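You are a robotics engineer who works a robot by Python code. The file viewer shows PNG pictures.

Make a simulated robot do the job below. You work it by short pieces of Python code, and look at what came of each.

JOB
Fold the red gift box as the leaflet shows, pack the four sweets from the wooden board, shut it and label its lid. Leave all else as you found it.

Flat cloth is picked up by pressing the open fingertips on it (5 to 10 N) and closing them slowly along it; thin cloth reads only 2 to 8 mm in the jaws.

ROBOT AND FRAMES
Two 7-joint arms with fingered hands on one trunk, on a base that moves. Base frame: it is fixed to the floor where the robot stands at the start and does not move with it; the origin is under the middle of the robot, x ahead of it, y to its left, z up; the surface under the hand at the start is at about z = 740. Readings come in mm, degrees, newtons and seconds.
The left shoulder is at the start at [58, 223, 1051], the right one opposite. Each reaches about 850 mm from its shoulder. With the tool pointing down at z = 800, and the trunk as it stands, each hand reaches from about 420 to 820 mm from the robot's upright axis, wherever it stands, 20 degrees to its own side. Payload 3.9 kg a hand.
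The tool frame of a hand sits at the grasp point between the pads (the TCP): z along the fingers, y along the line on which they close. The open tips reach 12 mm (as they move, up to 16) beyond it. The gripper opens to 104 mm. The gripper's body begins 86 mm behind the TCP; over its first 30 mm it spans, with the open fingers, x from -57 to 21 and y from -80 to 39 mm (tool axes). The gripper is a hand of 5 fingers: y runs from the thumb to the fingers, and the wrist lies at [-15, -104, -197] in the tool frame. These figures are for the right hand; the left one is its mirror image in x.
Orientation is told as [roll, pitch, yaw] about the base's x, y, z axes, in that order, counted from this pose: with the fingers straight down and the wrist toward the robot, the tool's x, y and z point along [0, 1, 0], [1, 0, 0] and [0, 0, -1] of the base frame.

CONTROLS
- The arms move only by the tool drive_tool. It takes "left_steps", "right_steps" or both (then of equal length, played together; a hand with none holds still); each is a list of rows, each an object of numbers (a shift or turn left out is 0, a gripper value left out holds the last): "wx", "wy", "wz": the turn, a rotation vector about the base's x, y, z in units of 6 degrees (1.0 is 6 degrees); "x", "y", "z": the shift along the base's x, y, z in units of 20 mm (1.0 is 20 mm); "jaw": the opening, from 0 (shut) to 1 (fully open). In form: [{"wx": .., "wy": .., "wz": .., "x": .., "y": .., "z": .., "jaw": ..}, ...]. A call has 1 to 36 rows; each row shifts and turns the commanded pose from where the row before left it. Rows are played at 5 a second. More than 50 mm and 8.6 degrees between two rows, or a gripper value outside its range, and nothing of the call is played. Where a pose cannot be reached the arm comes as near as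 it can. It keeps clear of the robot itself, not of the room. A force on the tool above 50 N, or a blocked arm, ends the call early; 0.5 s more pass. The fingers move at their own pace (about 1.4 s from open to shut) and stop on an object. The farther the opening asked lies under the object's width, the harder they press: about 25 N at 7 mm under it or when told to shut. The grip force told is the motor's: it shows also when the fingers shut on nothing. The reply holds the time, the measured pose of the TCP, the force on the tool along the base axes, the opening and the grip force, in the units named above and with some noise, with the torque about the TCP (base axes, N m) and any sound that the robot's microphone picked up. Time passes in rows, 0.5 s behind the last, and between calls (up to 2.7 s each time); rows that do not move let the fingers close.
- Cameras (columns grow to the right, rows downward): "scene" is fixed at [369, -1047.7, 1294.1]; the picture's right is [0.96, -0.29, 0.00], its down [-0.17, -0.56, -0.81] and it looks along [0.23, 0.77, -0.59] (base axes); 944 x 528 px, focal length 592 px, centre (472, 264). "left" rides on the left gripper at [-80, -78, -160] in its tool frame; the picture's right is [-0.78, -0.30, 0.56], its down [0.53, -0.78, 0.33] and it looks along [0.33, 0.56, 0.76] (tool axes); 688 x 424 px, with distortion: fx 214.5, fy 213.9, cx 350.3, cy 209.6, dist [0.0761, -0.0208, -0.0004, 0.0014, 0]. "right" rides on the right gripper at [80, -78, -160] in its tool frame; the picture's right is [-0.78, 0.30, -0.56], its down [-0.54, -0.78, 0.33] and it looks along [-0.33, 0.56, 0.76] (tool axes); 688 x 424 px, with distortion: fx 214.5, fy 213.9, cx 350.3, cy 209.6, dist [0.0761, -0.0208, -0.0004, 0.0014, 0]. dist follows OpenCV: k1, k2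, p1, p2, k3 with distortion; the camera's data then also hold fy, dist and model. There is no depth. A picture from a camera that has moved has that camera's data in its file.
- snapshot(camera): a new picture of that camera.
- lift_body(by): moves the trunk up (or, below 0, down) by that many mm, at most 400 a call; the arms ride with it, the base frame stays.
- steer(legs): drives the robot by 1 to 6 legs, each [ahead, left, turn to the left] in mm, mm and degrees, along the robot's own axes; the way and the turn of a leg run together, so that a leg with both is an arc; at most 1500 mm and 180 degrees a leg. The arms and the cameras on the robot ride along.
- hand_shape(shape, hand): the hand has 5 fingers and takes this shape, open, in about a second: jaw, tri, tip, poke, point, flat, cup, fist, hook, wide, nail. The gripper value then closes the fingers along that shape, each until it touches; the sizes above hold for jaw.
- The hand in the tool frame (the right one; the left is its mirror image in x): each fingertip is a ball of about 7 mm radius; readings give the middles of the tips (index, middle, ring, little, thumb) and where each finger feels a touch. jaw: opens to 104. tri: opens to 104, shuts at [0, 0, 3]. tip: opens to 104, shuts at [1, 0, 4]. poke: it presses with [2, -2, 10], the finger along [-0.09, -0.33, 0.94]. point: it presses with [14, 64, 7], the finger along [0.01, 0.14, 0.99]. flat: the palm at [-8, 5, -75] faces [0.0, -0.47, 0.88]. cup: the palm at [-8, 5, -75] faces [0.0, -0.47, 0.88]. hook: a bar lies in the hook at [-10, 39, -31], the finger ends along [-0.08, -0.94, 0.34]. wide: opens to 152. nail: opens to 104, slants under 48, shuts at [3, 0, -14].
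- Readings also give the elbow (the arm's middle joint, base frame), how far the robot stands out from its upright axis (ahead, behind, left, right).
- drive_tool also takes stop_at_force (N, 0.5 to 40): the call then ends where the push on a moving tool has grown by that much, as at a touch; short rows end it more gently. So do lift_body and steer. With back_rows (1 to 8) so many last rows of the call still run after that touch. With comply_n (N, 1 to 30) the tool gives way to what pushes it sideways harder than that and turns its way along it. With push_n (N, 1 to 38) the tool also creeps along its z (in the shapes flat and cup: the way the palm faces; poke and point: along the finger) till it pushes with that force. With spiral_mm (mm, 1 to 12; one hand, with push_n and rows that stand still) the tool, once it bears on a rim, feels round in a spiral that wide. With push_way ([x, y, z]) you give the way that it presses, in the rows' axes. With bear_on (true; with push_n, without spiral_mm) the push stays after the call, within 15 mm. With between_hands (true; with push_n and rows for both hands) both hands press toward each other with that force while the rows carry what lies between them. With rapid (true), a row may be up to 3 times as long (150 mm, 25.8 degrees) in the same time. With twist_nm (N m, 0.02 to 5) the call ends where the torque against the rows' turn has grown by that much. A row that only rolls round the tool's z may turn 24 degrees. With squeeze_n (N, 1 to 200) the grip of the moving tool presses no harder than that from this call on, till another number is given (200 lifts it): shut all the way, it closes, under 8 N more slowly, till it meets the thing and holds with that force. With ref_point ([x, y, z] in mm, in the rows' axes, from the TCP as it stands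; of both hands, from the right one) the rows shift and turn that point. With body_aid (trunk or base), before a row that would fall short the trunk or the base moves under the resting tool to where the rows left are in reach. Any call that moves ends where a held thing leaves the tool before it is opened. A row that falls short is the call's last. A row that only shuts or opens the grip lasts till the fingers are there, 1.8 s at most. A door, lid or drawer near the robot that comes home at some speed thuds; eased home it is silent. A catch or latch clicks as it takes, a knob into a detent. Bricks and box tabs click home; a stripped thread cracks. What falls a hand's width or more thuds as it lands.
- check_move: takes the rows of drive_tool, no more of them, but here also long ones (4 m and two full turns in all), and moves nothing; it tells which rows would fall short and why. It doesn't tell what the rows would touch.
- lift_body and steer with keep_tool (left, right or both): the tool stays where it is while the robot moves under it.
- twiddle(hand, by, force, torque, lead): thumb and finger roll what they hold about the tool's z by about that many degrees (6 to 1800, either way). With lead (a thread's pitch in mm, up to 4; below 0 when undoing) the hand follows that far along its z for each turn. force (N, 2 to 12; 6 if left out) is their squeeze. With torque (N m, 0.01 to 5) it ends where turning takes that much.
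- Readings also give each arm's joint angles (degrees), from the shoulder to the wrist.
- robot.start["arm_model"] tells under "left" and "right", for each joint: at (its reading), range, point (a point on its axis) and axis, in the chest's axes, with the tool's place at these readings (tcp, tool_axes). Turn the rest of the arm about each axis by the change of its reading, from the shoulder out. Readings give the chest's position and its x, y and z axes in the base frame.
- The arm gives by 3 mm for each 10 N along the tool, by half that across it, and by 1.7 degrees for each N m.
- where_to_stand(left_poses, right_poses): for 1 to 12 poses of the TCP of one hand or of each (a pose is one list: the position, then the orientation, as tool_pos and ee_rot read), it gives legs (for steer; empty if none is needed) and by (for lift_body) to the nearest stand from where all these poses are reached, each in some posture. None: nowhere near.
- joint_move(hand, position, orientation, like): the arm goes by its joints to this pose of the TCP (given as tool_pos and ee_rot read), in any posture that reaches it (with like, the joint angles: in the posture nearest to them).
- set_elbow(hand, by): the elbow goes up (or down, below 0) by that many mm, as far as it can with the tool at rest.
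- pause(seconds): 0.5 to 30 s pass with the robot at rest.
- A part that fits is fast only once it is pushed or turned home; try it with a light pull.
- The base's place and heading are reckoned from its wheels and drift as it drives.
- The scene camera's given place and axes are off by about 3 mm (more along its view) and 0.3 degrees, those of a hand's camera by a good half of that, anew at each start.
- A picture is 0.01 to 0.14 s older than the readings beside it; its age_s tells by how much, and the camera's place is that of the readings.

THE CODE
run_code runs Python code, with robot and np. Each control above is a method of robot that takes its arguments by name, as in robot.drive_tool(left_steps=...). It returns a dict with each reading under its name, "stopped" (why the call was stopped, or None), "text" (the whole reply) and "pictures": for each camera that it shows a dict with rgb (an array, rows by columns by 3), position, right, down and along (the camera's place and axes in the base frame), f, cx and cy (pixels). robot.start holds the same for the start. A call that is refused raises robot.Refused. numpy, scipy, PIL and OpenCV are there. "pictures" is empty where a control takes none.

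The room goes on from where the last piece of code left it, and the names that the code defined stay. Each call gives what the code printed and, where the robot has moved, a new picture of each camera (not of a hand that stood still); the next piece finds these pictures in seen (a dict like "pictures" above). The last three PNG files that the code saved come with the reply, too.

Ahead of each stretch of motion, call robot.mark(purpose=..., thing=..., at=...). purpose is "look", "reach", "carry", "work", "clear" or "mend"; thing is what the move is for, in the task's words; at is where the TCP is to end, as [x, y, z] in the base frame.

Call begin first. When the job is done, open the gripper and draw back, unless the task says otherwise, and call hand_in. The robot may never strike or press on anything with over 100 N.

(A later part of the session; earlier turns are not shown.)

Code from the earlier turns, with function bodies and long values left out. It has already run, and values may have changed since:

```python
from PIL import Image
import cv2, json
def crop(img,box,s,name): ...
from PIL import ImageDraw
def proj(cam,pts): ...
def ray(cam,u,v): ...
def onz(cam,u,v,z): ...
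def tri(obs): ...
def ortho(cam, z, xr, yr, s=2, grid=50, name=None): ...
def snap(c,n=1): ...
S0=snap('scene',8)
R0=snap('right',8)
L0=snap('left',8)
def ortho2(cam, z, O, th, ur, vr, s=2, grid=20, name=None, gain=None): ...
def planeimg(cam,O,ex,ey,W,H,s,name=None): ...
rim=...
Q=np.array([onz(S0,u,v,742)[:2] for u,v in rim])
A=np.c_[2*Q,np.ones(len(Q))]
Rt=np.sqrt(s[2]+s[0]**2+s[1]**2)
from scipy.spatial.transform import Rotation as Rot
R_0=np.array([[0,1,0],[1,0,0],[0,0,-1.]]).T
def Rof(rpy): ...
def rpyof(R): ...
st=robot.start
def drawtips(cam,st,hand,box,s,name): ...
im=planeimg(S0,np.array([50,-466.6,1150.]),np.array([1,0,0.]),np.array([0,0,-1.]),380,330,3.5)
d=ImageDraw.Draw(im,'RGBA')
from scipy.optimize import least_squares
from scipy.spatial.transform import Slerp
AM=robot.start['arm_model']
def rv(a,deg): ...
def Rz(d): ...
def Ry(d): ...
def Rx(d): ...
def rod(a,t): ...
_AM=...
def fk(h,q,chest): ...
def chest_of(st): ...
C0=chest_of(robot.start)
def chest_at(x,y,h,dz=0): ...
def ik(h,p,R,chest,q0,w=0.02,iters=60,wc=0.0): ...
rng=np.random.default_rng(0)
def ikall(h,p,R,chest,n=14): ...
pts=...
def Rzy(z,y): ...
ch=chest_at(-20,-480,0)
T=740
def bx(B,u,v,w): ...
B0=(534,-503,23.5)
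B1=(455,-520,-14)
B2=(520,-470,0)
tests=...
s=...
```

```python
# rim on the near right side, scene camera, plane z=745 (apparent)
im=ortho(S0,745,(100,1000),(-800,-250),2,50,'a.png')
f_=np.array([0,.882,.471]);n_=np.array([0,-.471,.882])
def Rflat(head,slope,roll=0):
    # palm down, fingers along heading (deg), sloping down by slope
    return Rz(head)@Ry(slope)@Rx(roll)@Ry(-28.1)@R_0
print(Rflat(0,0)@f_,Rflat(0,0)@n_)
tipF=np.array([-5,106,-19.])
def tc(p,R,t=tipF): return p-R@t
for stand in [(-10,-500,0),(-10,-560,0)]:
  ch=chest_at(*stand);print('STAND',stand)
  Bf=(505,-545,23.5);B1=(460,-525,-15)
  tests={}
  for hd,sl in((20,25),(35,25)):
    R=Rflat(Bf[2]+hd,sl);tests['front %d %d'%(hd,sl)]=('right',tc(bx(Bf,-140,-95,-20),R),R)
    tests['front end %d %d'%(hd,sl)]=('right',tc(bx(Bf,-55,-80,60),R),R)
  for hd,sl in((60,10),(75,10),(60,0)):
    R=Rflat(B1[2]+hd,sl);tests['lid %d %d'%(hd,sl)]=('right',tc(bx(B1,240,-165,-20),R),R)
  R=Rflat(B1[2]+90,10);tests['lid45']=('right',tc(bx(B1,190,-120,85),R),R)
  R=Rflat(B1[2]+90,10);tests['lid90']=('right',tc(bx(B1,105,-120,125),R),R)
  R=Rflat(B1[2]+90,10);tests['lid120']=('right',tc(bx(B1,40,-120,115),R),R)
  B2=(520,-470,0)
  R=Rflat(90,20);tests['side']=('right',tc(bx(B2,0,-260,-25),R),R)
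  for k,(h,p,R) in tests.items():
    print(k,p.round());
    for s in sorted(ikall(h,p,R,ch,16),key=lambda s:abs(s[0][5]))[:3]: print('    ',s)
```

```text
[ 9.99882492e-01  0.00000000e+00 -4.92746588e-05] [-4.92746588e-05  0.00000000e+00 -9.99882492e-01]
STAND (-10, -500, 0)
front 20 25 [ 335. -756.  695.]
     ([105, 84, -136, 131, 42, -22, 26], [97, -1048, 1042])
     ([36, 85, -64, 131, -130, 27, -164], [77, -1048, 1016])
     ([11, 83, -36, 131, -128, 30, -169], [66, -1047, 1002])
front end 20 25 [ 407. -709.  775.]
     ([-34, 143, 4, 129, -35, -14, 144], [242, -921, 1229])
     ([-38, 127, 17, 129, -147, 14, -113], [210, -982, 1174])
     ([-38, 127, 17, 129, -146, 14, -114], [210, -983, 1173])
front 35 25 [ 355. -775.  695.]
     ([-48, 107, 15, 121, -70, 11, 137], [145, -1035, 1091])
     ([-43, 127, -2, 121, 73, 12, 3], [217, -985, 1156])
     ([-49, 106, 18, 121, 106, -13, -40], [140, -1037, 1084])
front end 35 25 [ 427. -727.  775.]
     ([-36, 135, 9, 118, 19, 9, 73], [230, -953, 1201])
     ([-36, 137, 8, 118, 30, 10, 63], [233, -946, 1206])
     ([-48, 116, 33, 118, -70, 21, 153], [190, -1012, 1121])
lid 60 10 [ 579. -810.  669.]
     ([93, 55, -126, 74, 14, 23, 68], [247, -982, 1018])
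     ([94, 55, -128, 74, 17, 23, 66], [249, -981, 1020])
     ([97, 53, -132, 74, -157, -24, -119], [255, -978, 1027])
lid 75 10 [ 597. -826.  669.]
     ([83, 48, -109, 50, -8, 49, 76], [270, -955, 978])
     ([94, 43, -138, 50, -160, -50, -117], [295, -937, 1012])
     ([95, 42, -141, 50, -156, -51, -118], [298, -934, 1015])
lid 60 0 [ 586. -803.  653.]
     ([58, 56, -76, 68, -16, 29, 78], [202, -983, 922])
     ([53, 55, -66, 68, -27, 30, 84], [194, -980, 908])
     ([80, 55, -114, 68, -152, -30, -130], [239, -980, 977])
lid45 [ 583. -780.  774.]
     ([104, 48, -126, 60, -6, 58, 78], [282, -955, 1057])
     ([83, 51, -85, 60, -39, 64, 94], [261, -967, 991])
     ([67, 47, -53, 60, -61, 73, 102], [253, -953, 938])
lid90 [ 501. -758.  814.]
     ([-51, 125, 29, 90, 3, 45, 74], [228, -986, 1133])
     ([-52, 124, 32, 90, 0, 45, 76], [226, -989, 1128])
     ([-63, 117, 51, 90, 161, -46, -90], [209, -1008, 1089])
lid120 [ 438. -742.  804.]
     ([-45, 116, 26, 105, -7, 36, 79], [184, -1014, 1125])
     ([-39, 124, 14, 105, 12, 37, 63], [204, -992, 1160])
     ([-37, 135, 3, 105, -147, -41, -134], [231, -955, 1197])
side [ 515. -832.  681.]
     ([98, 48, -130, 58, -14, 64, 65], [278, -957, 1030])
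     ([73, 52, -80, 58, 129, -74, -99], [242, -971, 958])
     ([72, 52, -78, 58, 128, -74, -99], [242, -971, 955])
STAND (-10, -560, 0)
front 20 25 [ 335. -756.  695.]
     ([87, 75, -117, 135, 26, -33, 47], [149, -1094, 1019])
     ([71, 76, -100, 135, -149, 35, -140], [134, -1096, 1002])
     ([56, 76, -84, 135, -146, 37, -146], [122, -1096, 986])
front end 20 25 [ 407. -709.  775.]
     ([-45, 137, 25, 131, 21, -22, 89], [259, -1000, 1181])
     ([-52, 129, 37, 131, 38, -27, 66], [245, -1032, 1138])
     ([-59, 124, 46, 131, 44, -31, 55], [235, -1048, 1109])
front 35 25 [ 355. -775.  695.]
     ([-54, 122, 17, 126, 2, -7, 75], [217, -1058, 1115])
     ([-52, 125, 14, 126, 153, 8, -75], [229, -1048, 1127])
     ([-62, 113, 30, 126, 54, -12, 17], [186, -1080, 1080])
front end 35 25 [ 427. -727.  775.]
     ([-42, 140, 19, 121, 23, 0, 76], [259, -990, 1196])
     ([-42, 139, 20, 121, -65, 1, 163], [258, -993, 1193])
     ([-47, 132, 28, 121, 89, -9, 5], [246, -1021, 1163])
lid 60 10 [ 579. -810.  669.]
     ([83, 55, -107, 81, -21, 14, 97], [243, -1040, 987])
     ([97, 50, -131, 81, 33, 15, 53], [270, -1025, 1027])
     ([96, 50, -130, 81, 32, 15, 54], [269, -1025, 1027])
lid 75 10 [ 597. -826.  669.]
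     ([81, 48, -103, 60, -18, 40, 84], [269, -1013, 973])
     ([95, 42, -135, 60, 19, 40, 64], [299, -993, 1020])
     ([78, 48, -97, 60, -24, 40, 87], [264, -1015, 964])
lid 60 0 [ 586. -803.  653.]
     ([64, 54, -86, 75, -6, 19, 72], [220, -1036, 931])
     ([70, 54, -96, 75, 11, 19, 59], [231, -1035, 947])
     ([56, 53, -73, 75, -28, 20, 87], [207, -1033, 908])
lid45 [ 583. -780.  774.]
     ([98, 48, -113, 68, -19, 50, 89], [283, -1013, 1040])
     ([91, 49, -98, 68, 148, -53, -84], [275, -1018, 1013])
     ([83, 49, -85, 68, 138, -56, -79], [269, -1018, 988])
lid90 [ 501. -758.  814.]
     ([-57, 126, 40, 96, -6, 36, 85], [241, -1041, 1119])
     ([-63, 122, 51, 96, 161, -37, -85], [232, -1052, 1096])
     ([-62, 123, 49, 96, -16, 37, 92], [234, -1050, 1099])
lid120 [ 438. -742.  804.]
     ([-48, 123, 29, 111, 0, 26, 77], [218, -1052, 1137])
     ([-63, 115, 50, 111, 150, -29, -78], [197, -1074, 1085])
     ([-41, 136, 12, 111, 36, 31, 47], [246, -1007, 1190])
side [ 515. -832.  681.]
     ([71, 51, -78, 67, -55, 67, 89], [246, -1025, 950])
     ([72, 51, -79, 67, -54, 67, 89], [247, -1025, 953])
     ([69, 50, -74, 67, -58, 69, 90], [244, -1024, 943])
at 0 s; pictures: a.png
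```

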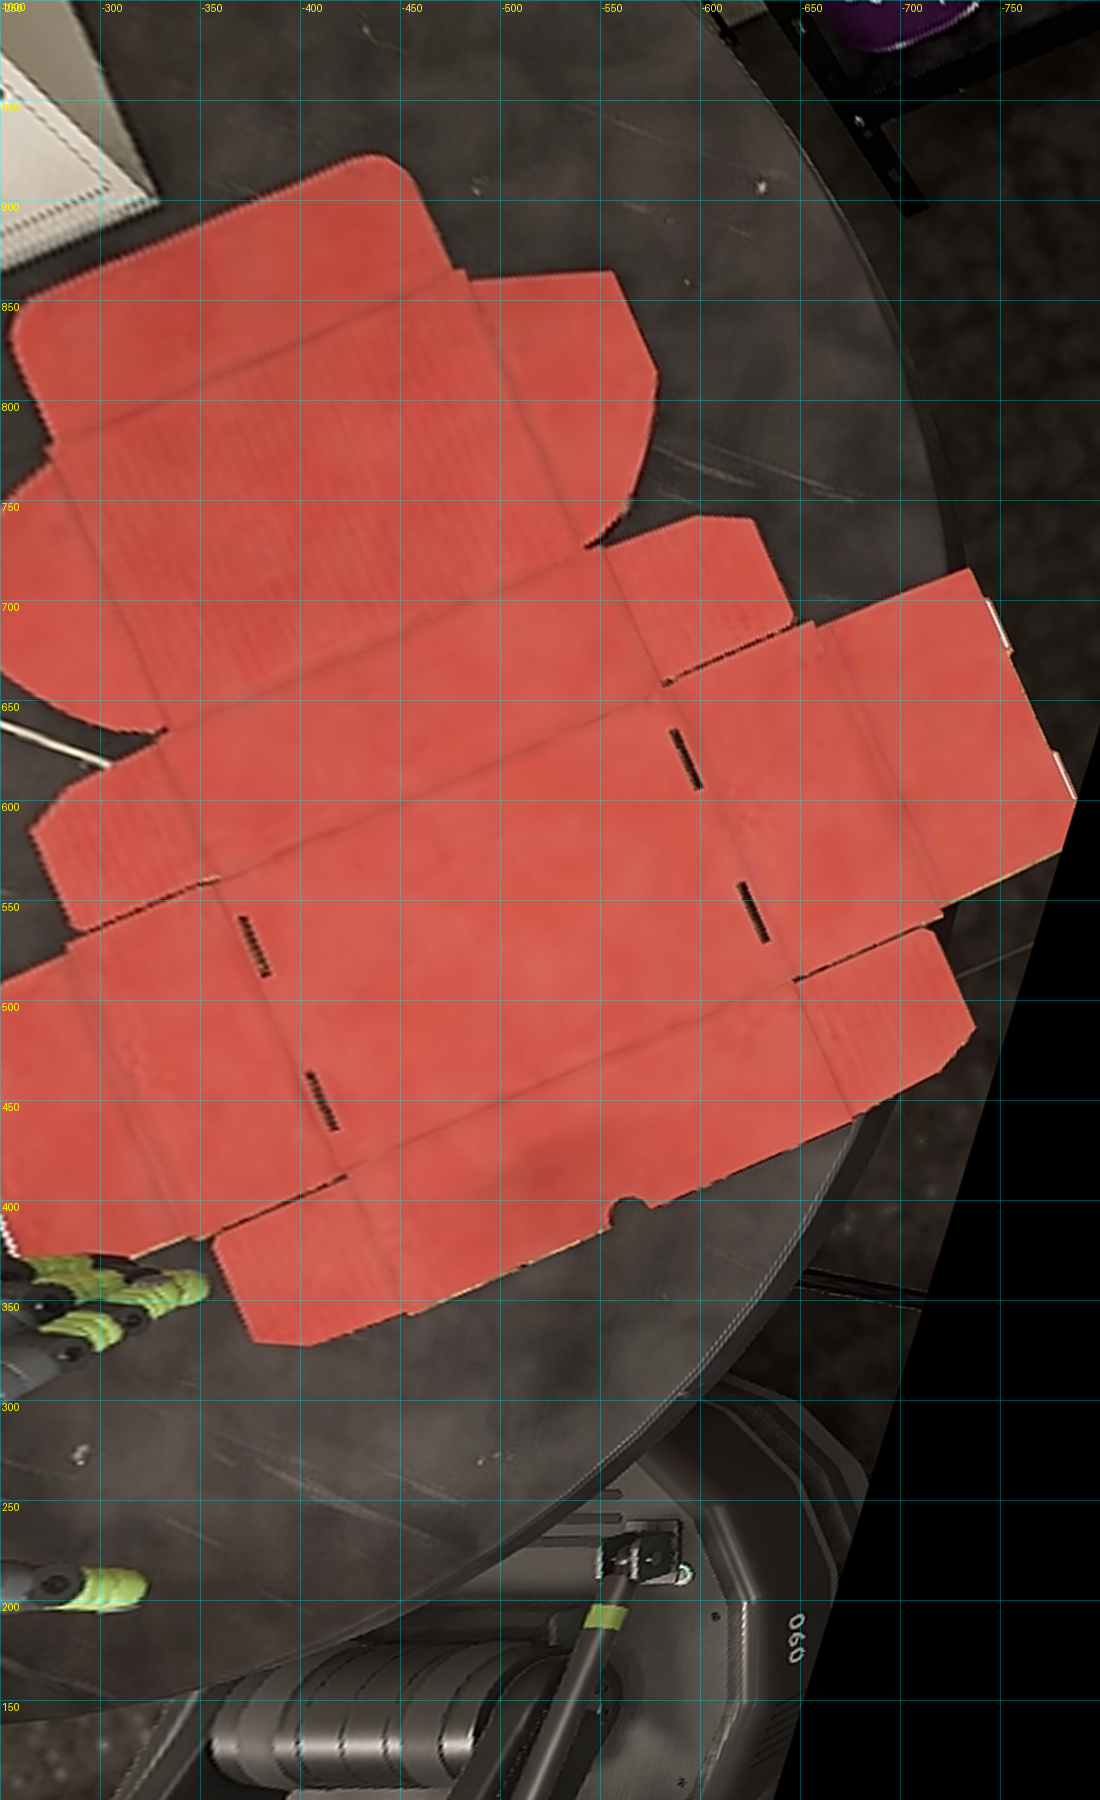

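```python
ST={}
def upd(r,show=True):
    ST.update({k:v for k,v in r.items() if k not in('pictures',)})
    if show:
        print('t',r.get('time'),'stopped:',r.get('stopped'))
        for h in('left','right'):
            if h+'_tool_pos' in r: print(' ',h,r[h+'_tool_pos'],r[h+'_ee_rot'],'F',r[h+'_wrist_force'],'M',r[h+'_moment'],'gap',r[h+'_finger_gap'],r[h+'_finger_force'],'q',[round(a) for a in r[h+'_joint angles']])
        known=('left_','right_','time','trunk','robot x','stands','chest','at ')
        for l in r['text'].split('\n'):
            if l.strip() and (not l.startswith(known) or 'touch' in l or 'mean' in l): print('  >',l)
    return r
upd(robot.start,False)
robot.mark(purpose='reach',thing='red gift box',at=[568,-519,933])
r=upd(robot.steer(legs=[[-15,-510,0]]))
print(r['text'])
```

```text
t 3.7 stopped: None
  left [566.5, -523.4, 932.9] [0.2, 0.0, -0.2] F [0.3, -0.2, 0.6] M [-0.04, 0.0, -0.01] gap 103.9 0.0 q [86, 8, -56, 89, 37, -104, 57]
  right [282.6, -978.0, 858.9] [0.0, 0.1, -0.2] F [-0.2, 0.1, -0.5] M [0.02, -0.02, -0.02] gap 103.7 0.0 q [18, 144, -58, 132, 62, 8, 55]
time: 3.7
left_tool_pos: [566.5, -523.4, 932.9]
left_ee_rot: [0.2, 0.0, -0.2]
left_wrist_force: [0.3, -0.2, 0.6]
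left_moment: [-0.04, 0.0, -0.01]
left_finger_gap: 103.9
left_finger_force: 0.0
left_shape: jaw
left_fingertips: [[-6.5, 58.5, 2.5], [10.6, 58.8, 3.4], [27.9, 60.4, 0.7], [43.3, 56.4, -19.5], [-0.4, -59.1, 1.0]]
left_joint angles: [85.5, 7.9, -55.9, 88.6, 36.8, -104.3, 57.4]
left_elbow: [362.1, -263.5, 981.1]
right_tool_pos: [282.6, -978.0, 858.9]
right_ee_rot: [0.0, 0.1, -0.2]
right_wrist_force: [-0.2, 0.1, -0.5]
right_moment: [0.02, -0.02, -0.02]
right_finger_gap: 103.7
right_finger_force: 0.0
right_shape: jaw
right_fingertips: [[5.9, 58.1, 2.8], [-11.3, 59.3, 3.5], [-27.6, 59.6, 0.3], [-42.4, 56.9, -18.8], [-0.2, -58.9, 1.4]]
right_joint angles: [18.5, 144.3, -57.6, 132.5, 61.6, 7.9, 54.6]
right_elbow: [12.3, -940.1, 1304.8]
trunk travel left (down, up): [-175.0, 216.0]
robot x, y, heading: [-17.1, -513.3, -0.4]
stands out: [659.0, 424.0, 321.0, 534.0]
chest position: [3.5, -515.4, 1056.2]
chest axes: [[0.9858, -0.0042, -0.1677], [0.0046, 1.0, 0.0021], [0.1677, -0.0029, 0.9858]]
at 4 s; pictures: scene, right, left
```

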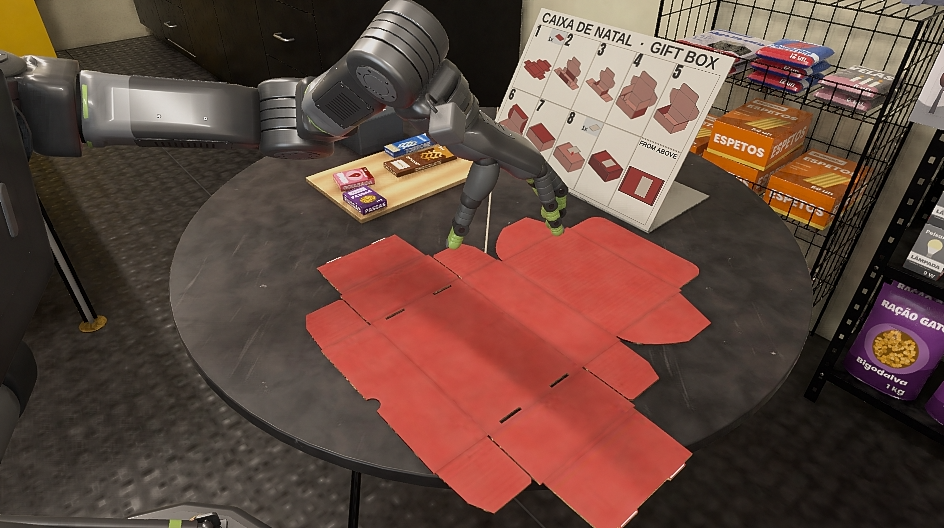

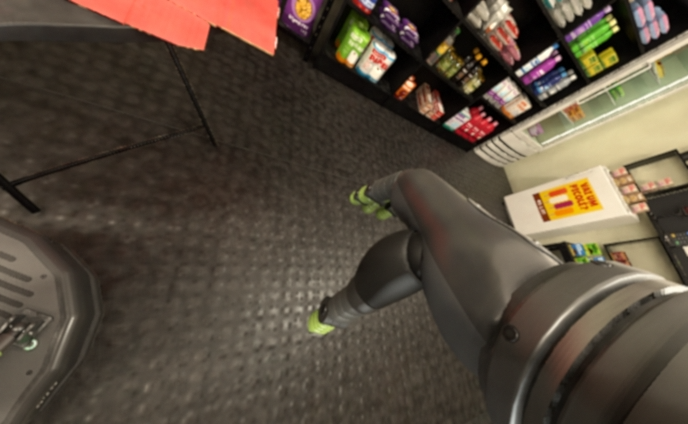

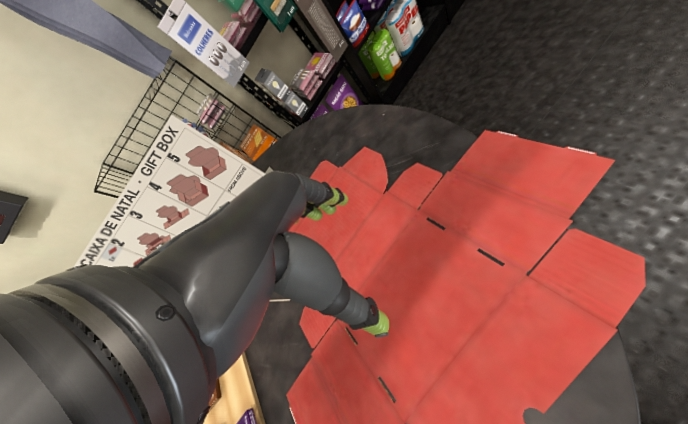

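```python
S1=snap('scene',6);R1=snap('right',6);L1=snap('left',6)
ST1=dict(ST)
G=dict(a=79,b=124,bf=122.5,H=79,Ho=81.5,st=6.5,Hi=77,Ll=154,bl=114,bt=109,Ht=74,e=76,d=69)
def panels(ang=None,g=G):
    """dict name -> Nx3 polygon in box frame (z=0 is the sheet plane of the floor)"""
    A=dict(F=0,Bk=0,lid=0,tuck=0);A.update({k+s:0 for k in('eF','eB','o','s','i','d') for s in'LR'});A.update(ang or {})
    a,b,bf,H=g['a'],g['b'],g['bf'],g['H'];out={};fr={}
    def child(par,pt,dirn,th):
        # frame: columns (out, along, normal); folds toward +normal
        R,t=par;o=np.array([*dirn,0.]);al=np.cross([0,0,1.],o);c,s=np.cos(np.radians(th)),np.sin(np.radians(th))
        o2=c*o+s*np.array([0,0,1.]);n2=-s*o+c*np.array([0,0,1.])
        return (R@np.c_[o2,al,n2],t+R@np.array([*pt,0.]))
    def put(n,f,poly): fr[n]=f;p=np.array(poly,float);out[n]=np.c_[p,np.zeros(len(p))]@f[0].T+f[1]
    f0=(np.eye(3),np.zeros(3));put('floor',f0,[(-a,-b),(a,-b),(a,b),(-a,b)])
    e=g['e'];ear=[(0,3.5),(e-4,3.5),(e,8),(e,61),(e-26,73),(0,77.5)]
    for n,sg in(('F',-1),('Bk',1)):
        f=child(f0,(sg*a,0),(sg,0),A[n])
        notch=[(H,-11.5),(H-6,-9.5),(H-10.5,-4),(H-10.5,4),(H-6,9.5),(H,11.5)] if n=='F' else []
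        put(n,f,[(0,-bf),(H,-bf)]+notch+[(H,bf),(0,bf)])
        for s,sv in(('L',1),('R',-1)):
            k=sv*sg;nm='e'+n[0]+s
            put(nm,child(f,(0,k*bf),(0,k),A[nm]),[(x,-k*y) for x,y in ear])
    bl,Ll,d=g['bl'],g['Ll'],g['d']
    f=child(fr['Bk'],(H,0),(1,0),A['lid']);put('lid',f,[(0,-bl),(Ll,-bl),(Ll,bl),(0,bl)])
    dust=[(0,2),(14,5),(28,13),(41,24),(52,37),(62,52),(d,68),(d,123),(0,147)]
    for s,k in(('L',1),('R',-1)): put('d'+s,child(f,(0,k*bl),(0,k),A['d'+s]),[(x,-k*y) for x,y in dust])
    bt,Ht=g['bt'],g['Ht'];rr=23;cs=[(Ht-rr+rr*np.sin(t),bt-rr+rr*np.cos(t)) for t in np.linspace(0,np.pi/2,5)]
    put('tuck',child(f,(Ll,0),(1,0),A['tuck']),[(0,-bt)]+[(x,-y) for x,y in cs]+cs[::-1]+[(0,bt)])
    for s,k in(('L',1),('R',-1)):
        f=child(f0,(0,k*b),(0,k),A['o'+s]);put('o'+s,f,[(0,-81),(g['Ho'],-81),(g['Ho'],81),(0,81)])
        f=child(f,(g['Ho'],0),(1,0),A['s'+s]);put('s'+s,f,[(0,-76.5),(g['st'],-76.5),(g['st'],76.5),(0,76.5)])
        f=child(f,(g['st'],0),(1,0),A['i'+s]);put('i'+s,f,[(0,-76.5),(g['Hi'],-73.5),(g['Hi'],73.5),(0,76.5)])
    return out,fr
def boxT(B):
    R=Rz(B[2]); 
    if len(B)>4: R=R@Rx(B[4])@Ry(B[5] if len(B)>5 else 0)
    return R,np.array([B[0],B[1],B[3]])
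def world(B,ang=None,g=G):
    R,t=boxT(B);return {k:v@R.T+t for k,v in panels(ang,g)[0].items()}
def overlay(cam,W,name=None,box=None,s=2,extra=None):
    h,w=cam['rgb'].shape[:2]
    if box is None:
        uv=proj(cam,np.vstack(list(W.values())));box=(int(max(0,np.nanmin(uv[:,0])-25)),int(max(0,np.nanmin(uv[:,1])-25)),int(min(w,np.nanmax(uv[:,0])+25)),int(min(h,np.nanmax(uv[:,1])+25)))
        s=min(1400/(box[2]-box[0]),1100/(box[3]-box[1]))
    im=Image.fromarray(cam['rgb']).crop(box);im=im.resize((int(im.width*s),int(im.height*s)),Image.LANCZOS);d=ImageDraw.Draw(im,'RGBA')
    for k,p in W.items():
        for i in range(len(p)):
            q=p[i]+(p[(i+1)%len(p)]-p[i])*np.linspace(0,1,8)[:,None];uv=(proj(cam,q)-box[:2])*s
            if np.isfinite(uv).all(): d.line([tuple(x) for x in uv],fill=(0,255,255,190))
    if extra is not None:
        for q in extra:
            uv=(proj(cam,q)-box[:2])*s
            if np.isfinite(uv).all(): d.ellipse([uv[0]-3,uv[1]-3,uv[0]+3,uv[1]+3],outline='yellow')
    if name: im.save(name)
    print(name,'box',box,'scale',round(s,3))
    return im
def redness(cam):
    f=cam['rgb'].astype(np.float32);return f[...,0]-(f[...,1]+f[...,2])/2
def samples(W,step=7):
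    """list of (panel, edge, t)"""
    out=[]
    for k,p in W.items():
        for i in range(len(p)):
            L=np.linalg.norm(p[(i+1)%len(p)]-p[i]);n=int(L/step)
            out+=[(k,i,(j+.5)/n) for j in range(n)]
    return out
def spts(W,sm,dt=0):
    return np.array([W[k][i]+(W[k][(i+1)%len(W[k])]-W[k][i])*(t+dt) for k,i,t in sm])
def silmask(cam,W,ss=2):
    h,w=cam['rgb'].shape[:2];m=np.zeros((h*ss,w*ss),np.uint8)
    for p in W.values():
        q=np.vstack([p[i]+(p[(i+1)%len(p)]-p[i])*np.linspace(0,1,8)[:,None] for i in range(len(p))]);uv=proj(cam,q);uv=uv[np.isfinite(uv).all(1)]
        if len(uv)>2: cv2.fillPoly(m,[np.round((uv*ss-0.5)*8).astype(np.int32)],1,shift=3)
    return cv2.morphologyEx(m,cv2.MORPH_CLOSE,np.ones((3,3),np.uint8))
from scipy.ndimage import map_coordinates
def measure(cam,W,rad=6,thr=25):
    sm=samples(W);p=proj(cam,spts(W,sm));p2=proj(cam,spts(W,sm,1e-3));t=p2-p;t/=np.linalg.norm(t,axis=1)[:,None]+1e-12;n=np.c_[t[:,1],-t[:,0]]
    h,w=cam['rgb'].shape[:2];ok=np.isfinite(p).all(1)&np.isfinite(n).all(1);p=np.nan_to_num(p);n=np.nan_to_num(n)
    ok&=(p[:,0]>rad+3)&(p[:,0]<w-rad-3)&(p[:,1]>rad+3)&(p[:,1]<h-rad-3)
    m=silmask(cam,W);g=lambda q:map_coordinates(m,[q[:,1]*2-.5,q[:,0]*2-.5],order=0)
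    ia,ib=g(p+3*n),g(p-3*n);ok&=ia!=ib;n=np.where((ia>0)[:,None],-n,n);ok&=(g(p+(rad+1)*n)==0)
    rd=redness(cam);ts=np.arange(-rad-2,rad+2.01,.25);res=[]
    for j in np.where(ok)[0]:
        q=p[j]+ts[:,None]*n[j];v=map_coordinates(rd,[q[:,1]-.5,q[:,0]-.5],order=1)
        hi,lo=v[:6].mean(),v[-6:].mean()
        if hi-lo<thr or lo>0.45*hi: continue
        gr=-np.gradient(cv2.GaussianBlur(v[:,None],(0,0),2).ravel());k=np.argmax(gr)
        if k<7 or k>len(ts)-8: continue
        hi,lo=v[max(0,k-10):k-6].mean(),v[k+7:k+11].mean()
        if hi-lo<thr: continue
        ww=np.clip(gr[k-7:k+8],0,None);tt=(ww@ts[k-7:k+8])/ww.sum()
        res.append((sm[j],p[j]+tt*n[j],n[j]))
    return [r[0] for r in res],np.array([r[1] for r in res]),np.array([r[2] for r in res])
def corr(cam,c):
    # c: 3 shift (cam axes, mm), 3 rot (cam axes, deg)
    M=np.c_[cam['right'],cam['down'],cam['along']];U,_,Vt=np.linalg.svd(M);M=U@Vt
    o=dict(cam);o['position']=cam['position']+M@c[:3];M=M@Rot.from_rotvec(np.radians(c[3:6])).as_matrix()
    o['right'],o['down'],o['along']=M.T;return o
def drift(cam,d):
    o=dict(cam);R=Rz(d[2]);c=np.array([-17,-513,0.]);o['position']=R@(cam['position']-c)+c+np.array([d[0],d[1],0])
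    for k in('right','down','along'): o[k]=R@cam[k]
    return o
keys=list(G)
def unpack(x):
    B=(x[0],x[1],x[2],x[3]);cs,cl,cr,d=x[4:10],x[10:16],x[16:22],x[22:25];g={k:G0[k]+x[25+i] for i,k in enumerate(keys)}
    # everything in the present odometry frame
    cams=[drift(corr(S1,cs),d),drift(corr(L0,cl),d),drift(corr(R0,cr),d),corr(L1,cl),corr(R1,cr)]
    return B,g,cams
G0=dict(G)
x0=np.r_[534,-503,23.5,742,np.zeros(21+len(keys))]
sig=np.r_[1e3,1e3,1e3,1.0,[3,3,5,.3,.3,.3],[1.7,1.7,2.5,.2,.2,.2]*2,[6,6,.6],[2]*len(keys)]
x=x0.copy()
for it,rad in enumerate((9,7,4,3,3)):
    B,g,cams=unpack(x);W=world(B,None,g);ms=[measure(c,W,rad) for c in cams]
    def res(x):
        B,g,cams=unpack(x);W=world(B,None,g)
        return np.r_[np.concatenate([np.nan_to_num(((proj(c,spts(W,m[0]))-m[1])*m[2]).sum(1))/1.0 for c,m in zip(cams,ms) if len(m[0])]),(x-x0)/sig]
    s=least_squares(res,x,loss='soft_l1',f_scale=0.7,x_scale=np.minimum(sig,3),max_nfev=12);x=s.x
    print([len(m[0]) for m in ms],np.round(np.median(np.abs(s.fun)),3))
B,g,cams=unpack(x);print(np.round(B,2),np.round(x[4:25],2),{k:round(v,1) for k,v in g.items()})
W=world(B,None,g)
overlay(cams[0],W,'a.png');overlay(cams[3],W,'b.png');overlay(cams[2],W,'c.png');
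```

```text
[272, 68, 204, 118, 49] 0.257
[276, 72, 225, 165, 49] 0.152
[278, 76, 232, 167, 51] 0.187
[279, 79, 233, 168, 51] 0.189
[277, 78, 231, 167, 51] 0.192
[ 536.69 -491.67   24.12  742.16] [ 0.86  0.91  4.04 -0.16 -0.02 -0.28  2.46  0.35 -0.07 -0.16 -0.01  0.13
 -0.08 -1.11 -1.46 -0.14 -0.32  0.09  0.54  8.51  0.26] {'a': np.float64(78.3), 'b': np.float64(122.9), 'bf': np.float64(120.8), 'H': np.float64(78.9), 'Ho': np.float64(80.4), 'st': np.float64(6.7), 'Hi': np.float64(75.1), 'Ll': np.float64(154.3), 'bl': np.float64(111.8), 'bt': np.float64(107.9), 'Ht': np.float64(72.0), 'e': np.float64(74.6), 'd': np.float64(69.5)}
a.png box (280, 191, 736, 528) scale 3.07
b.png box (251, 104, 670, 424) scale 3.341
c.png box (140, 0, 484, 274) scale 4.015
at 4 s; pictures: a.png, b.png, c.png
```

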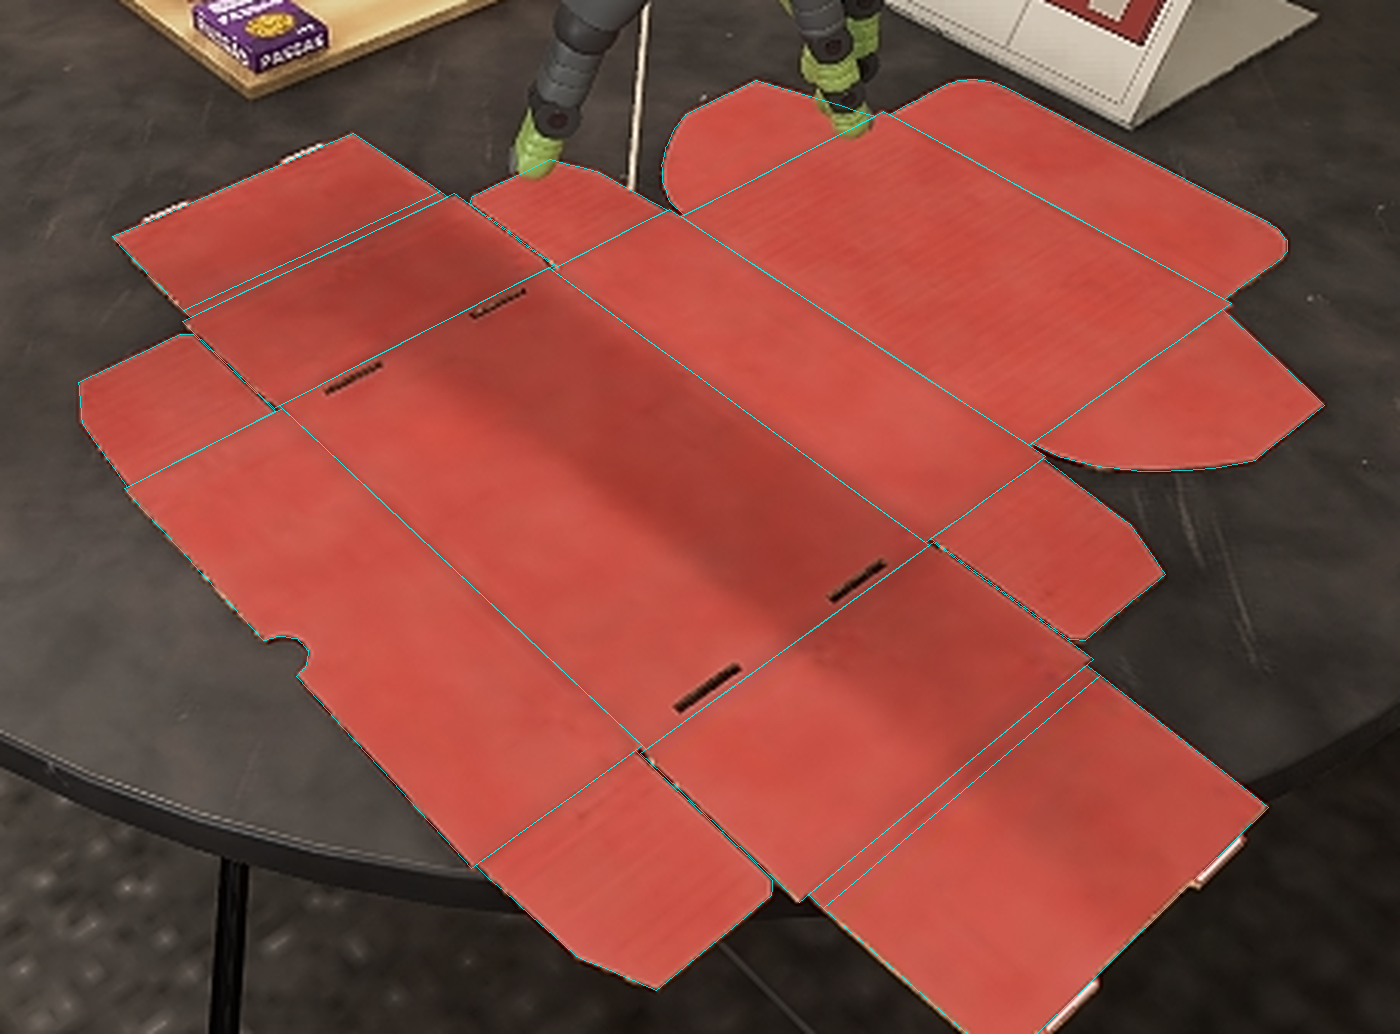

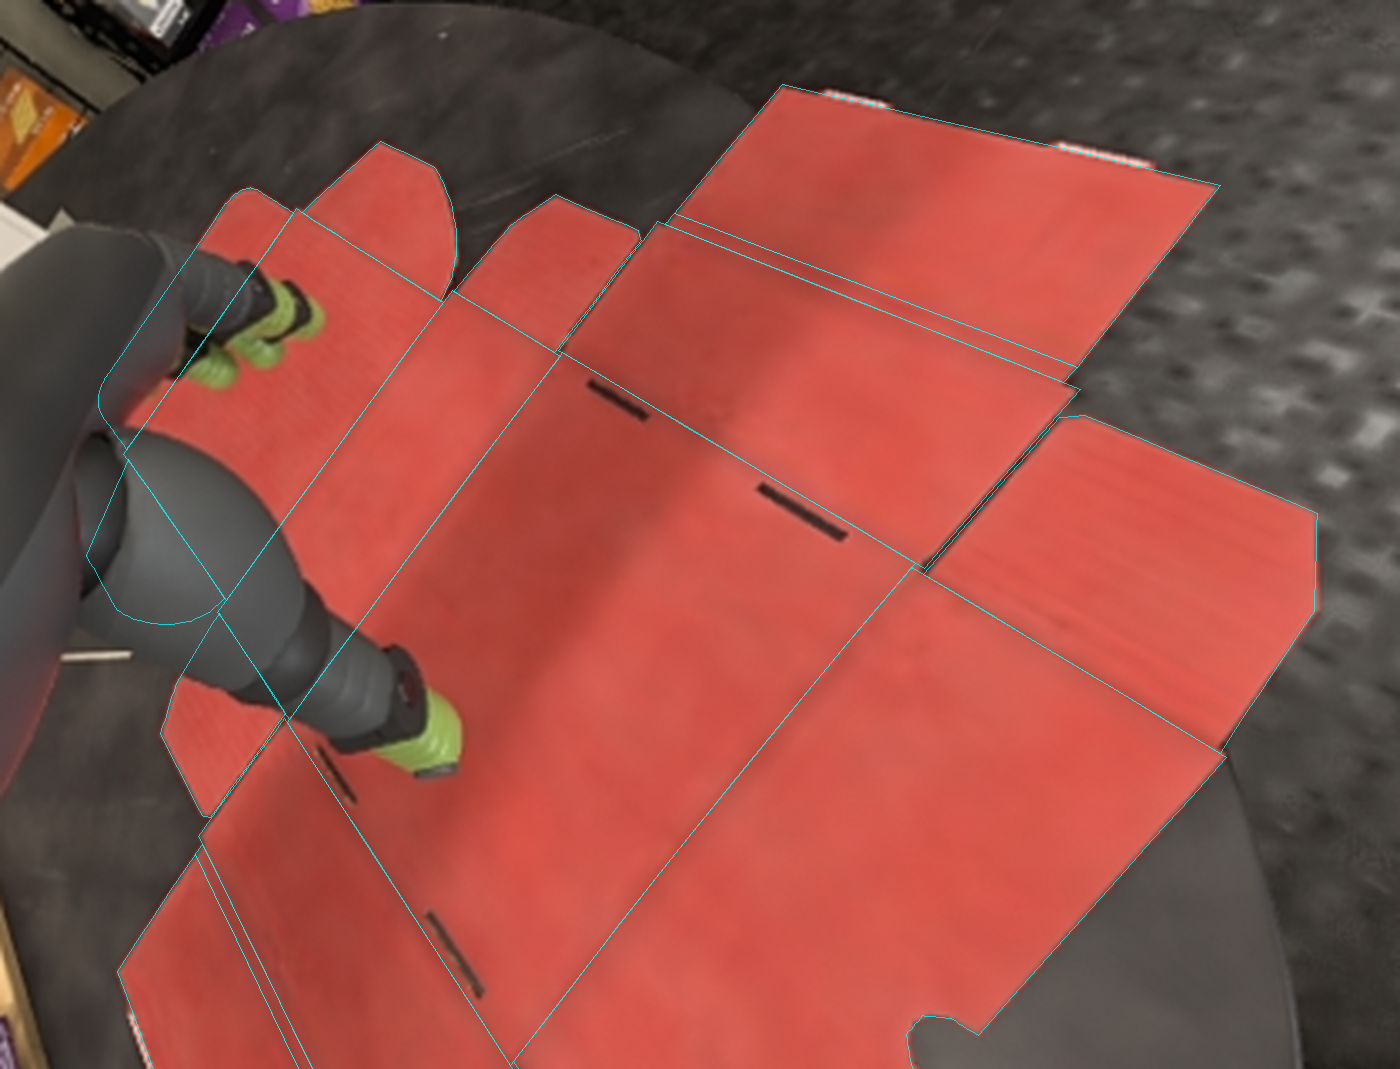

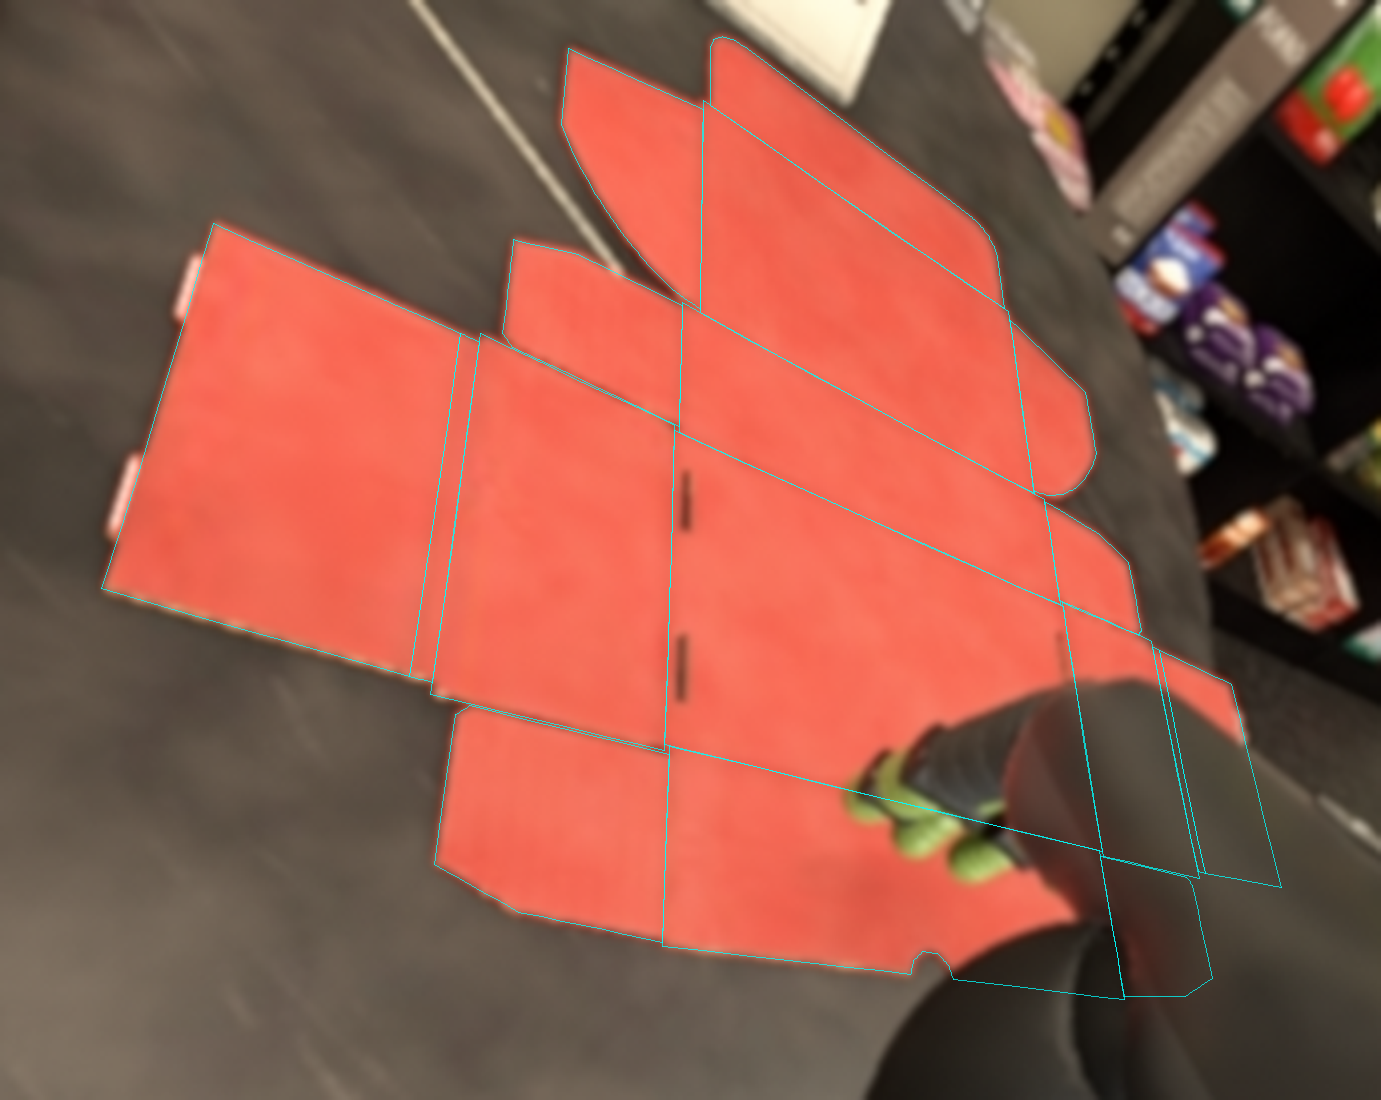

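```python
CS,CL,CR,DR=x[4:10].copy(),x[10:16].copy(),x[16:22].copy(),x[22:25].copy()
G.update({k:float(v) for k,v in g.items()});G.update(Hi=76,bl=112.5,d=69,Ht=72.5,e=75,bt=108)
BOX=[536.7,-491.7,24.1,741.5];ANG={}
def fix(name,c): return drift(corr(c,CS),DR) if name=='scene' else corr(c,CL if name=='left' else CR)
def look(n=3): return {k:fix(k,snap(k,n)) for k in('scene','left','right')}
Sc,Lc=fix('scene',S1),fix('left',L1)
pp=[onz(Sc,280+u/3.07,191+v/3.07,740)[:2] for u,v in[(10,738),(120,787),(260,833),(400,862),(465,871),(1240,768),(1330,716),(1395,668)]]+[onz(Lc,251+u/3.341,104+v/3.341,740)[:2] for u,v in[(1228,757),(1262,860),(1288,960),(1303,1060),(757,110),(650,50),(520,12),(380,2),(250,22)]]
pp=np.array(pp);print(np.round(np.linalg.norm(pp-[659,-193],axis=1)))
CMD={}
def meas(h): return np.array(ST[h+'_tool_pos'],float),Rof(ST[h+'_ee_rot'])
def sync(h=None):
    for k in([h] if h else['left','right']): CMD[k]=meas(k)
sync()
def path(h,wps,v=35,w=7,ease=True,blend=0.35,start=None):
    """wps: list of (p,R[,dict(v,w,jaw)]) -> dense poses with a time base in rows"""
    p0,R0_=start or CMD[h];Ps=[p0];Rs=[R0_];ts=[0.];J=[None]
    for wp in wps:
        o=wp[2] if len(wp)>2 else {};p=np.array(wp[0],float);R=wp[1] if wp[1] is not None else Rs[-1]
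        d=max(np.linalg.norm(p-Ps[-1])/o.get('v',v),np.degrees(Rot.from_matrix(R@Rs[-1].T).magnitude())/o.get('w',w),o.get('n',1e-3))
        Ps.append(p);Rs.append(R);ts.append(ts[-1]+d);J.append(o.get('jaw'))
    return np.array(ts),np.array(Ps),Rot.from_matrix(np.array(Rs)),J
def rows_of(h,pt,n=None,ease=True,smooth=True):
    ts,Ps,Rs,J=pt;Tt=ts[-1]
    if n is None: n=int(np.ceil(Tt+(1 if ease else 0)))
    if ease and n>=4:
        wt=np.ones(n);wt[0]=wt[-1]=0.5
    else: wt=np.ones(n)
    tt=np.r_[0,np.cumsum(wt)]/wt.sum()*Tt;tt[-1]=Tt
    P_=np.c_[[np.interp(tt,ts,Ps[:,i]) for i in range(3)]].T;RR=Slerp(ts,Rs)(np.clip(tt,0,Tt))
    if smooth and n>=4: P_[1:-1]=0.2*P_[:-2]+0.6*P_[1:-1]+0.2*P_[2:]
    jt=[(t,j) for t,j in zip(ts,J) if j is not None];rows=[]
    if jt: jt=[(0,JAW[h])]+jt
    for i in range(n):
        d=(P_[i+1]-P_[i])/20;wv=np.degrees((RR[i+1]*RR[i].inv()).as_rotvec())/6
        r=dict(x=d[0],y=d[1],z=d[2],wx=wv[0],wy=wv[1],wz=wv[2])
        if jt: r['jaw']=np.clip(np.interp(tt[i+1],[a for a,b in jt],[b for a,b in jt]),0,1)
        rows.append({k:round(float(x),5) for k,x in r.items()})
    return rows,P_,RR
JAW={'left':1.0,'right':1.0}
def prep(left=None,right=None,v=35,w=7,ease=True,smooth=True,hold=0):
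    pts={h:path(h,wp,v,w) for h,wp in(('left',left),('right',right)) if wp}
    n=max(int(np.ceil(p[0][-1]+(1 if ease else 0))) for p in pts.values())
    out={h:rows_of(h,p,n,ease,smooth) for h,p in pts.items()}
    for h in out: out[h][0].extend([{'x':0.0} for _ in range(hold)])
    return out
def check(**k):
    o=prep(**k);r=robot.check_move(**{h+'_steps':o[h][0] for h in o});print(len(list(o.values())[0][0]),'rows:',r['text'] if isinstance(r,dict) else r);return o
def go(left=None,right=None,v=35,w=7,ease=True,smooth=True,hold=0,**kw):
    o=prep(left,right,v,w,ease,smooth,hold);n=len(list(o.values())[0][0])
    for i in range(0,n,36):
        r=upd(robot.drive_tool(**{h+'_steps':o[h][0][i:i+36] for h in o},**kw))
        if r['stopped']: break
    for h in o:
        js=[x['jaw'] for x in o[h][0] if 'jaw' in x]
        if js: JAW[h]=js[-1]
        CMD[h]=(o[h][1][-1],o[h][2][-1].as_matrix());p,R=meas(h)
        err=p-CMD[h][0];ea=np.degrees(Rot.from_matrix(R@CMD[h][1].T).magnitude());print('  ',h,'rows',n,'off',err.round(1),round(ea,1))
        if r['stopped'] or 'push_n' in kw or np.linalg.norm(err)>6 or ea>3: sync(h)
    return r
robot.mark(purpose='reach',thing='front wall of the red gift box',at=[283,-978,859])
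r=upd(robot.hand_shape(shape='flat',hand='right'));print(r['right_fingertips'])
```

```text
[522. 521. 521. 521. 520. 514. 510. 507. 521. 521. 522. 522. 518. 518.
 515. 515. 524.]
t 4.6 stopped: None
  left [566.4, -522.9, 933.1] [0.1, 0.0, -0.3] F [1.3, -0.6, -0.8] M [-0.02, 0.01, 0.02] gap 103.9 0.0 q [86, 8, -56, 89, 37, -104, 57]
  right [282.6, -977.5, 859.2] [0.0, 0.1, -0.3] F [-1.2, 0.2, 0.1] M [-0.03, -0.02, 0.0] gap 0.0 0.0 q [19, 144, -58, 132, 62, 8, 55]
[[11.3, 92.4, -19.0], [-9.8, 100.1, -15.4], [-32.1, 92.6, -18.3], [-53.1, 70.5, -31.3], [47.3, 52.4, -45.2]]
at 5 s; pictures: scene, right
```

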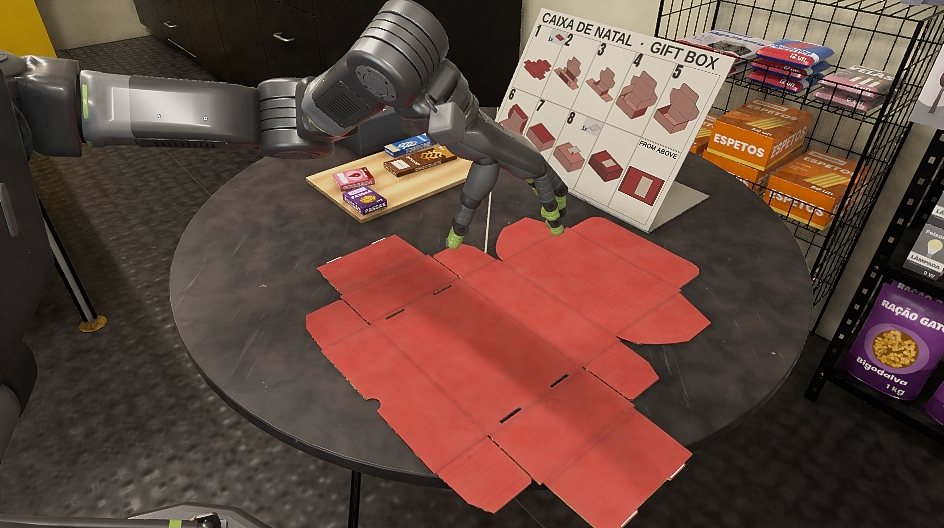

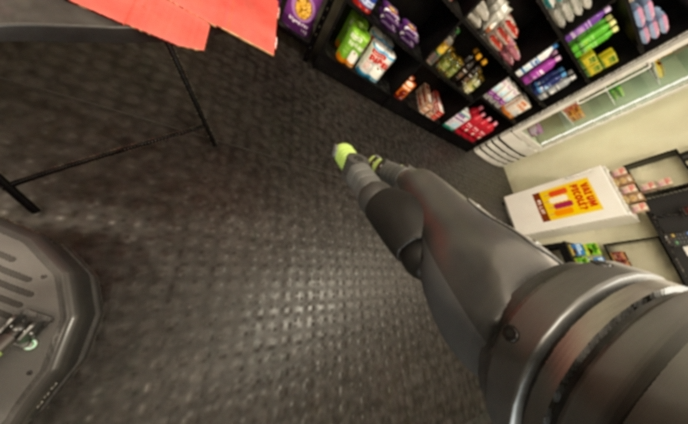

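```python
Q=np.delete(pp,[5,6,7],0);A=np.c_[2*Q,np.ones(len(Q))];s=np.linalg.lstsq(A,(Q**2).sum(1),rcond=None)[0];TC=s[:2];TR=np.sqrt(s[2]+s[0]**2+s[1]**2);print(TC,TR,np.round(np.linalg.norm(pp-TC,axis=1)-TR))
T=742
def bp(u,v,w,B=None): 
    B=BOX if B is None else B; return np.array([B[0],B[1],T])+Rz(B[2])@np.array([u,v,w],float)
def over(p): return round(np.linalg.norm(np.array(p)[:2]-TC)-TR,1)
def tobox(p,B=None):
    B=BOX if B is None else B; return Rz(-B[2])@(np.array(p,float)-[B[0],B[1],T])
for Bf in[(510,-545,24),(505,-550,24),(500,-550,20)]:
    print(Bf,[over(bp(-157,v,0,Bf)) for v in(-40,-60,-80,-100,-120)],'floor corner',over(bp(-78,-123,0,Bf)),'com',over(bp(80,0,0,Bf)))
for B1 in[(460,-520,-15),(470,-520,-20),(470,-510,-25),(480,-525,-20)]:
    print(B1,[over(bp(u,v,0,B1)) for u,v in((200,-168),(225,-181),(280,-181),(240,-150),(240,-112),(140,-196),(78,-123),(-78,-123),(80,0))])
RL=Rz(BOX[2]-90)@R_0
Rf=Rflat(24+25,20)
o=check(left=[(bp(10,55,75),RL),(bp(10,55,22),RL,dict(v=25))],right=[(tc(bp(-185,-130,10,(508,-548,24)),Rf,np.array([-10,100,-15.4])),Rf)])
```

```text
[ 655.87181371 -179.64571331] 530.9698969018376 [ -2.  -1.   0.   0.   0.  -4.  -7. -10.   1.   1.   1.   1.   1.   1.
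  -2.  -3.   3.]
(510, -545, 24) [np.float64(8.9), np.float64(20.8), np.float64(33.1), np.float64(45.9), np.float64(59.1)] floor corner 5.2 com -190.3
(505, -550, 24) [np.float64(15.8), np.float64(27.6), np.float64(39.9), np.float64(52.6), np.float64(65.7)] floor corner 11.5 com -184.3
(500, -550, 20) [np.float64(14.1), np.float64(26.6), np.float64(39.5), np.float64(52.8), np.float64(66.5)] floor corner 14.7 com -178.6
(460, -520, -15) [np.float64(25.3), np.float64(43.0), np.float64(57.3), np.float64(16.4), np.float64(-20.3), np.float64(45.8), np.float64(-28.0), np.float64(2.5), np.float64(-150.9)]
(470, -520, -20) [np.float64(38.4), np.float64(57.5), np.float64(75.4), np.float64(32.5), np.float64(-3.3), np.float64(54.2), np.float64(-24.2), np.float64(-6.6), np.float64(-147.0)]
(470, -510, -25) [np.float64(41.2), np.float64(61.4), np.float64(81.8), np.float64(37.6), np.float64(2.6), np.float64(53.7), np.float64(-27.6), np.float64(-18.7), np.float64(-149.6)]
(480, -525, -20) [np.float64(42.5), np.float64(62.0), np.float64(80.8), np.float64(37.4), np.float64(1.8), np.float64(57.1), np.float64(-22.4), np.float64(-8.1), np.float64(-144.9)]
13 rows: every row is in reach
left fingertips at the last pose, as now bent (base frame): [[541.0, -491.0, 763.0], [557.0, -485.0, 762.0], [573.0, -479.0, 765.0], [585.0, -471.0, 784.0], [499.0, -382.0, 764.0]]
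right fingertips at the last pose, as now bent (base frame): [[370.0, -735.0, 755.0], [392.0, -742.0, 753.0], [402.0, -763.0, 754.0], [403.0, -794.0, 764.0], [314.0, -744.0, 776.0]]
at 5 s; pictures: scene
```

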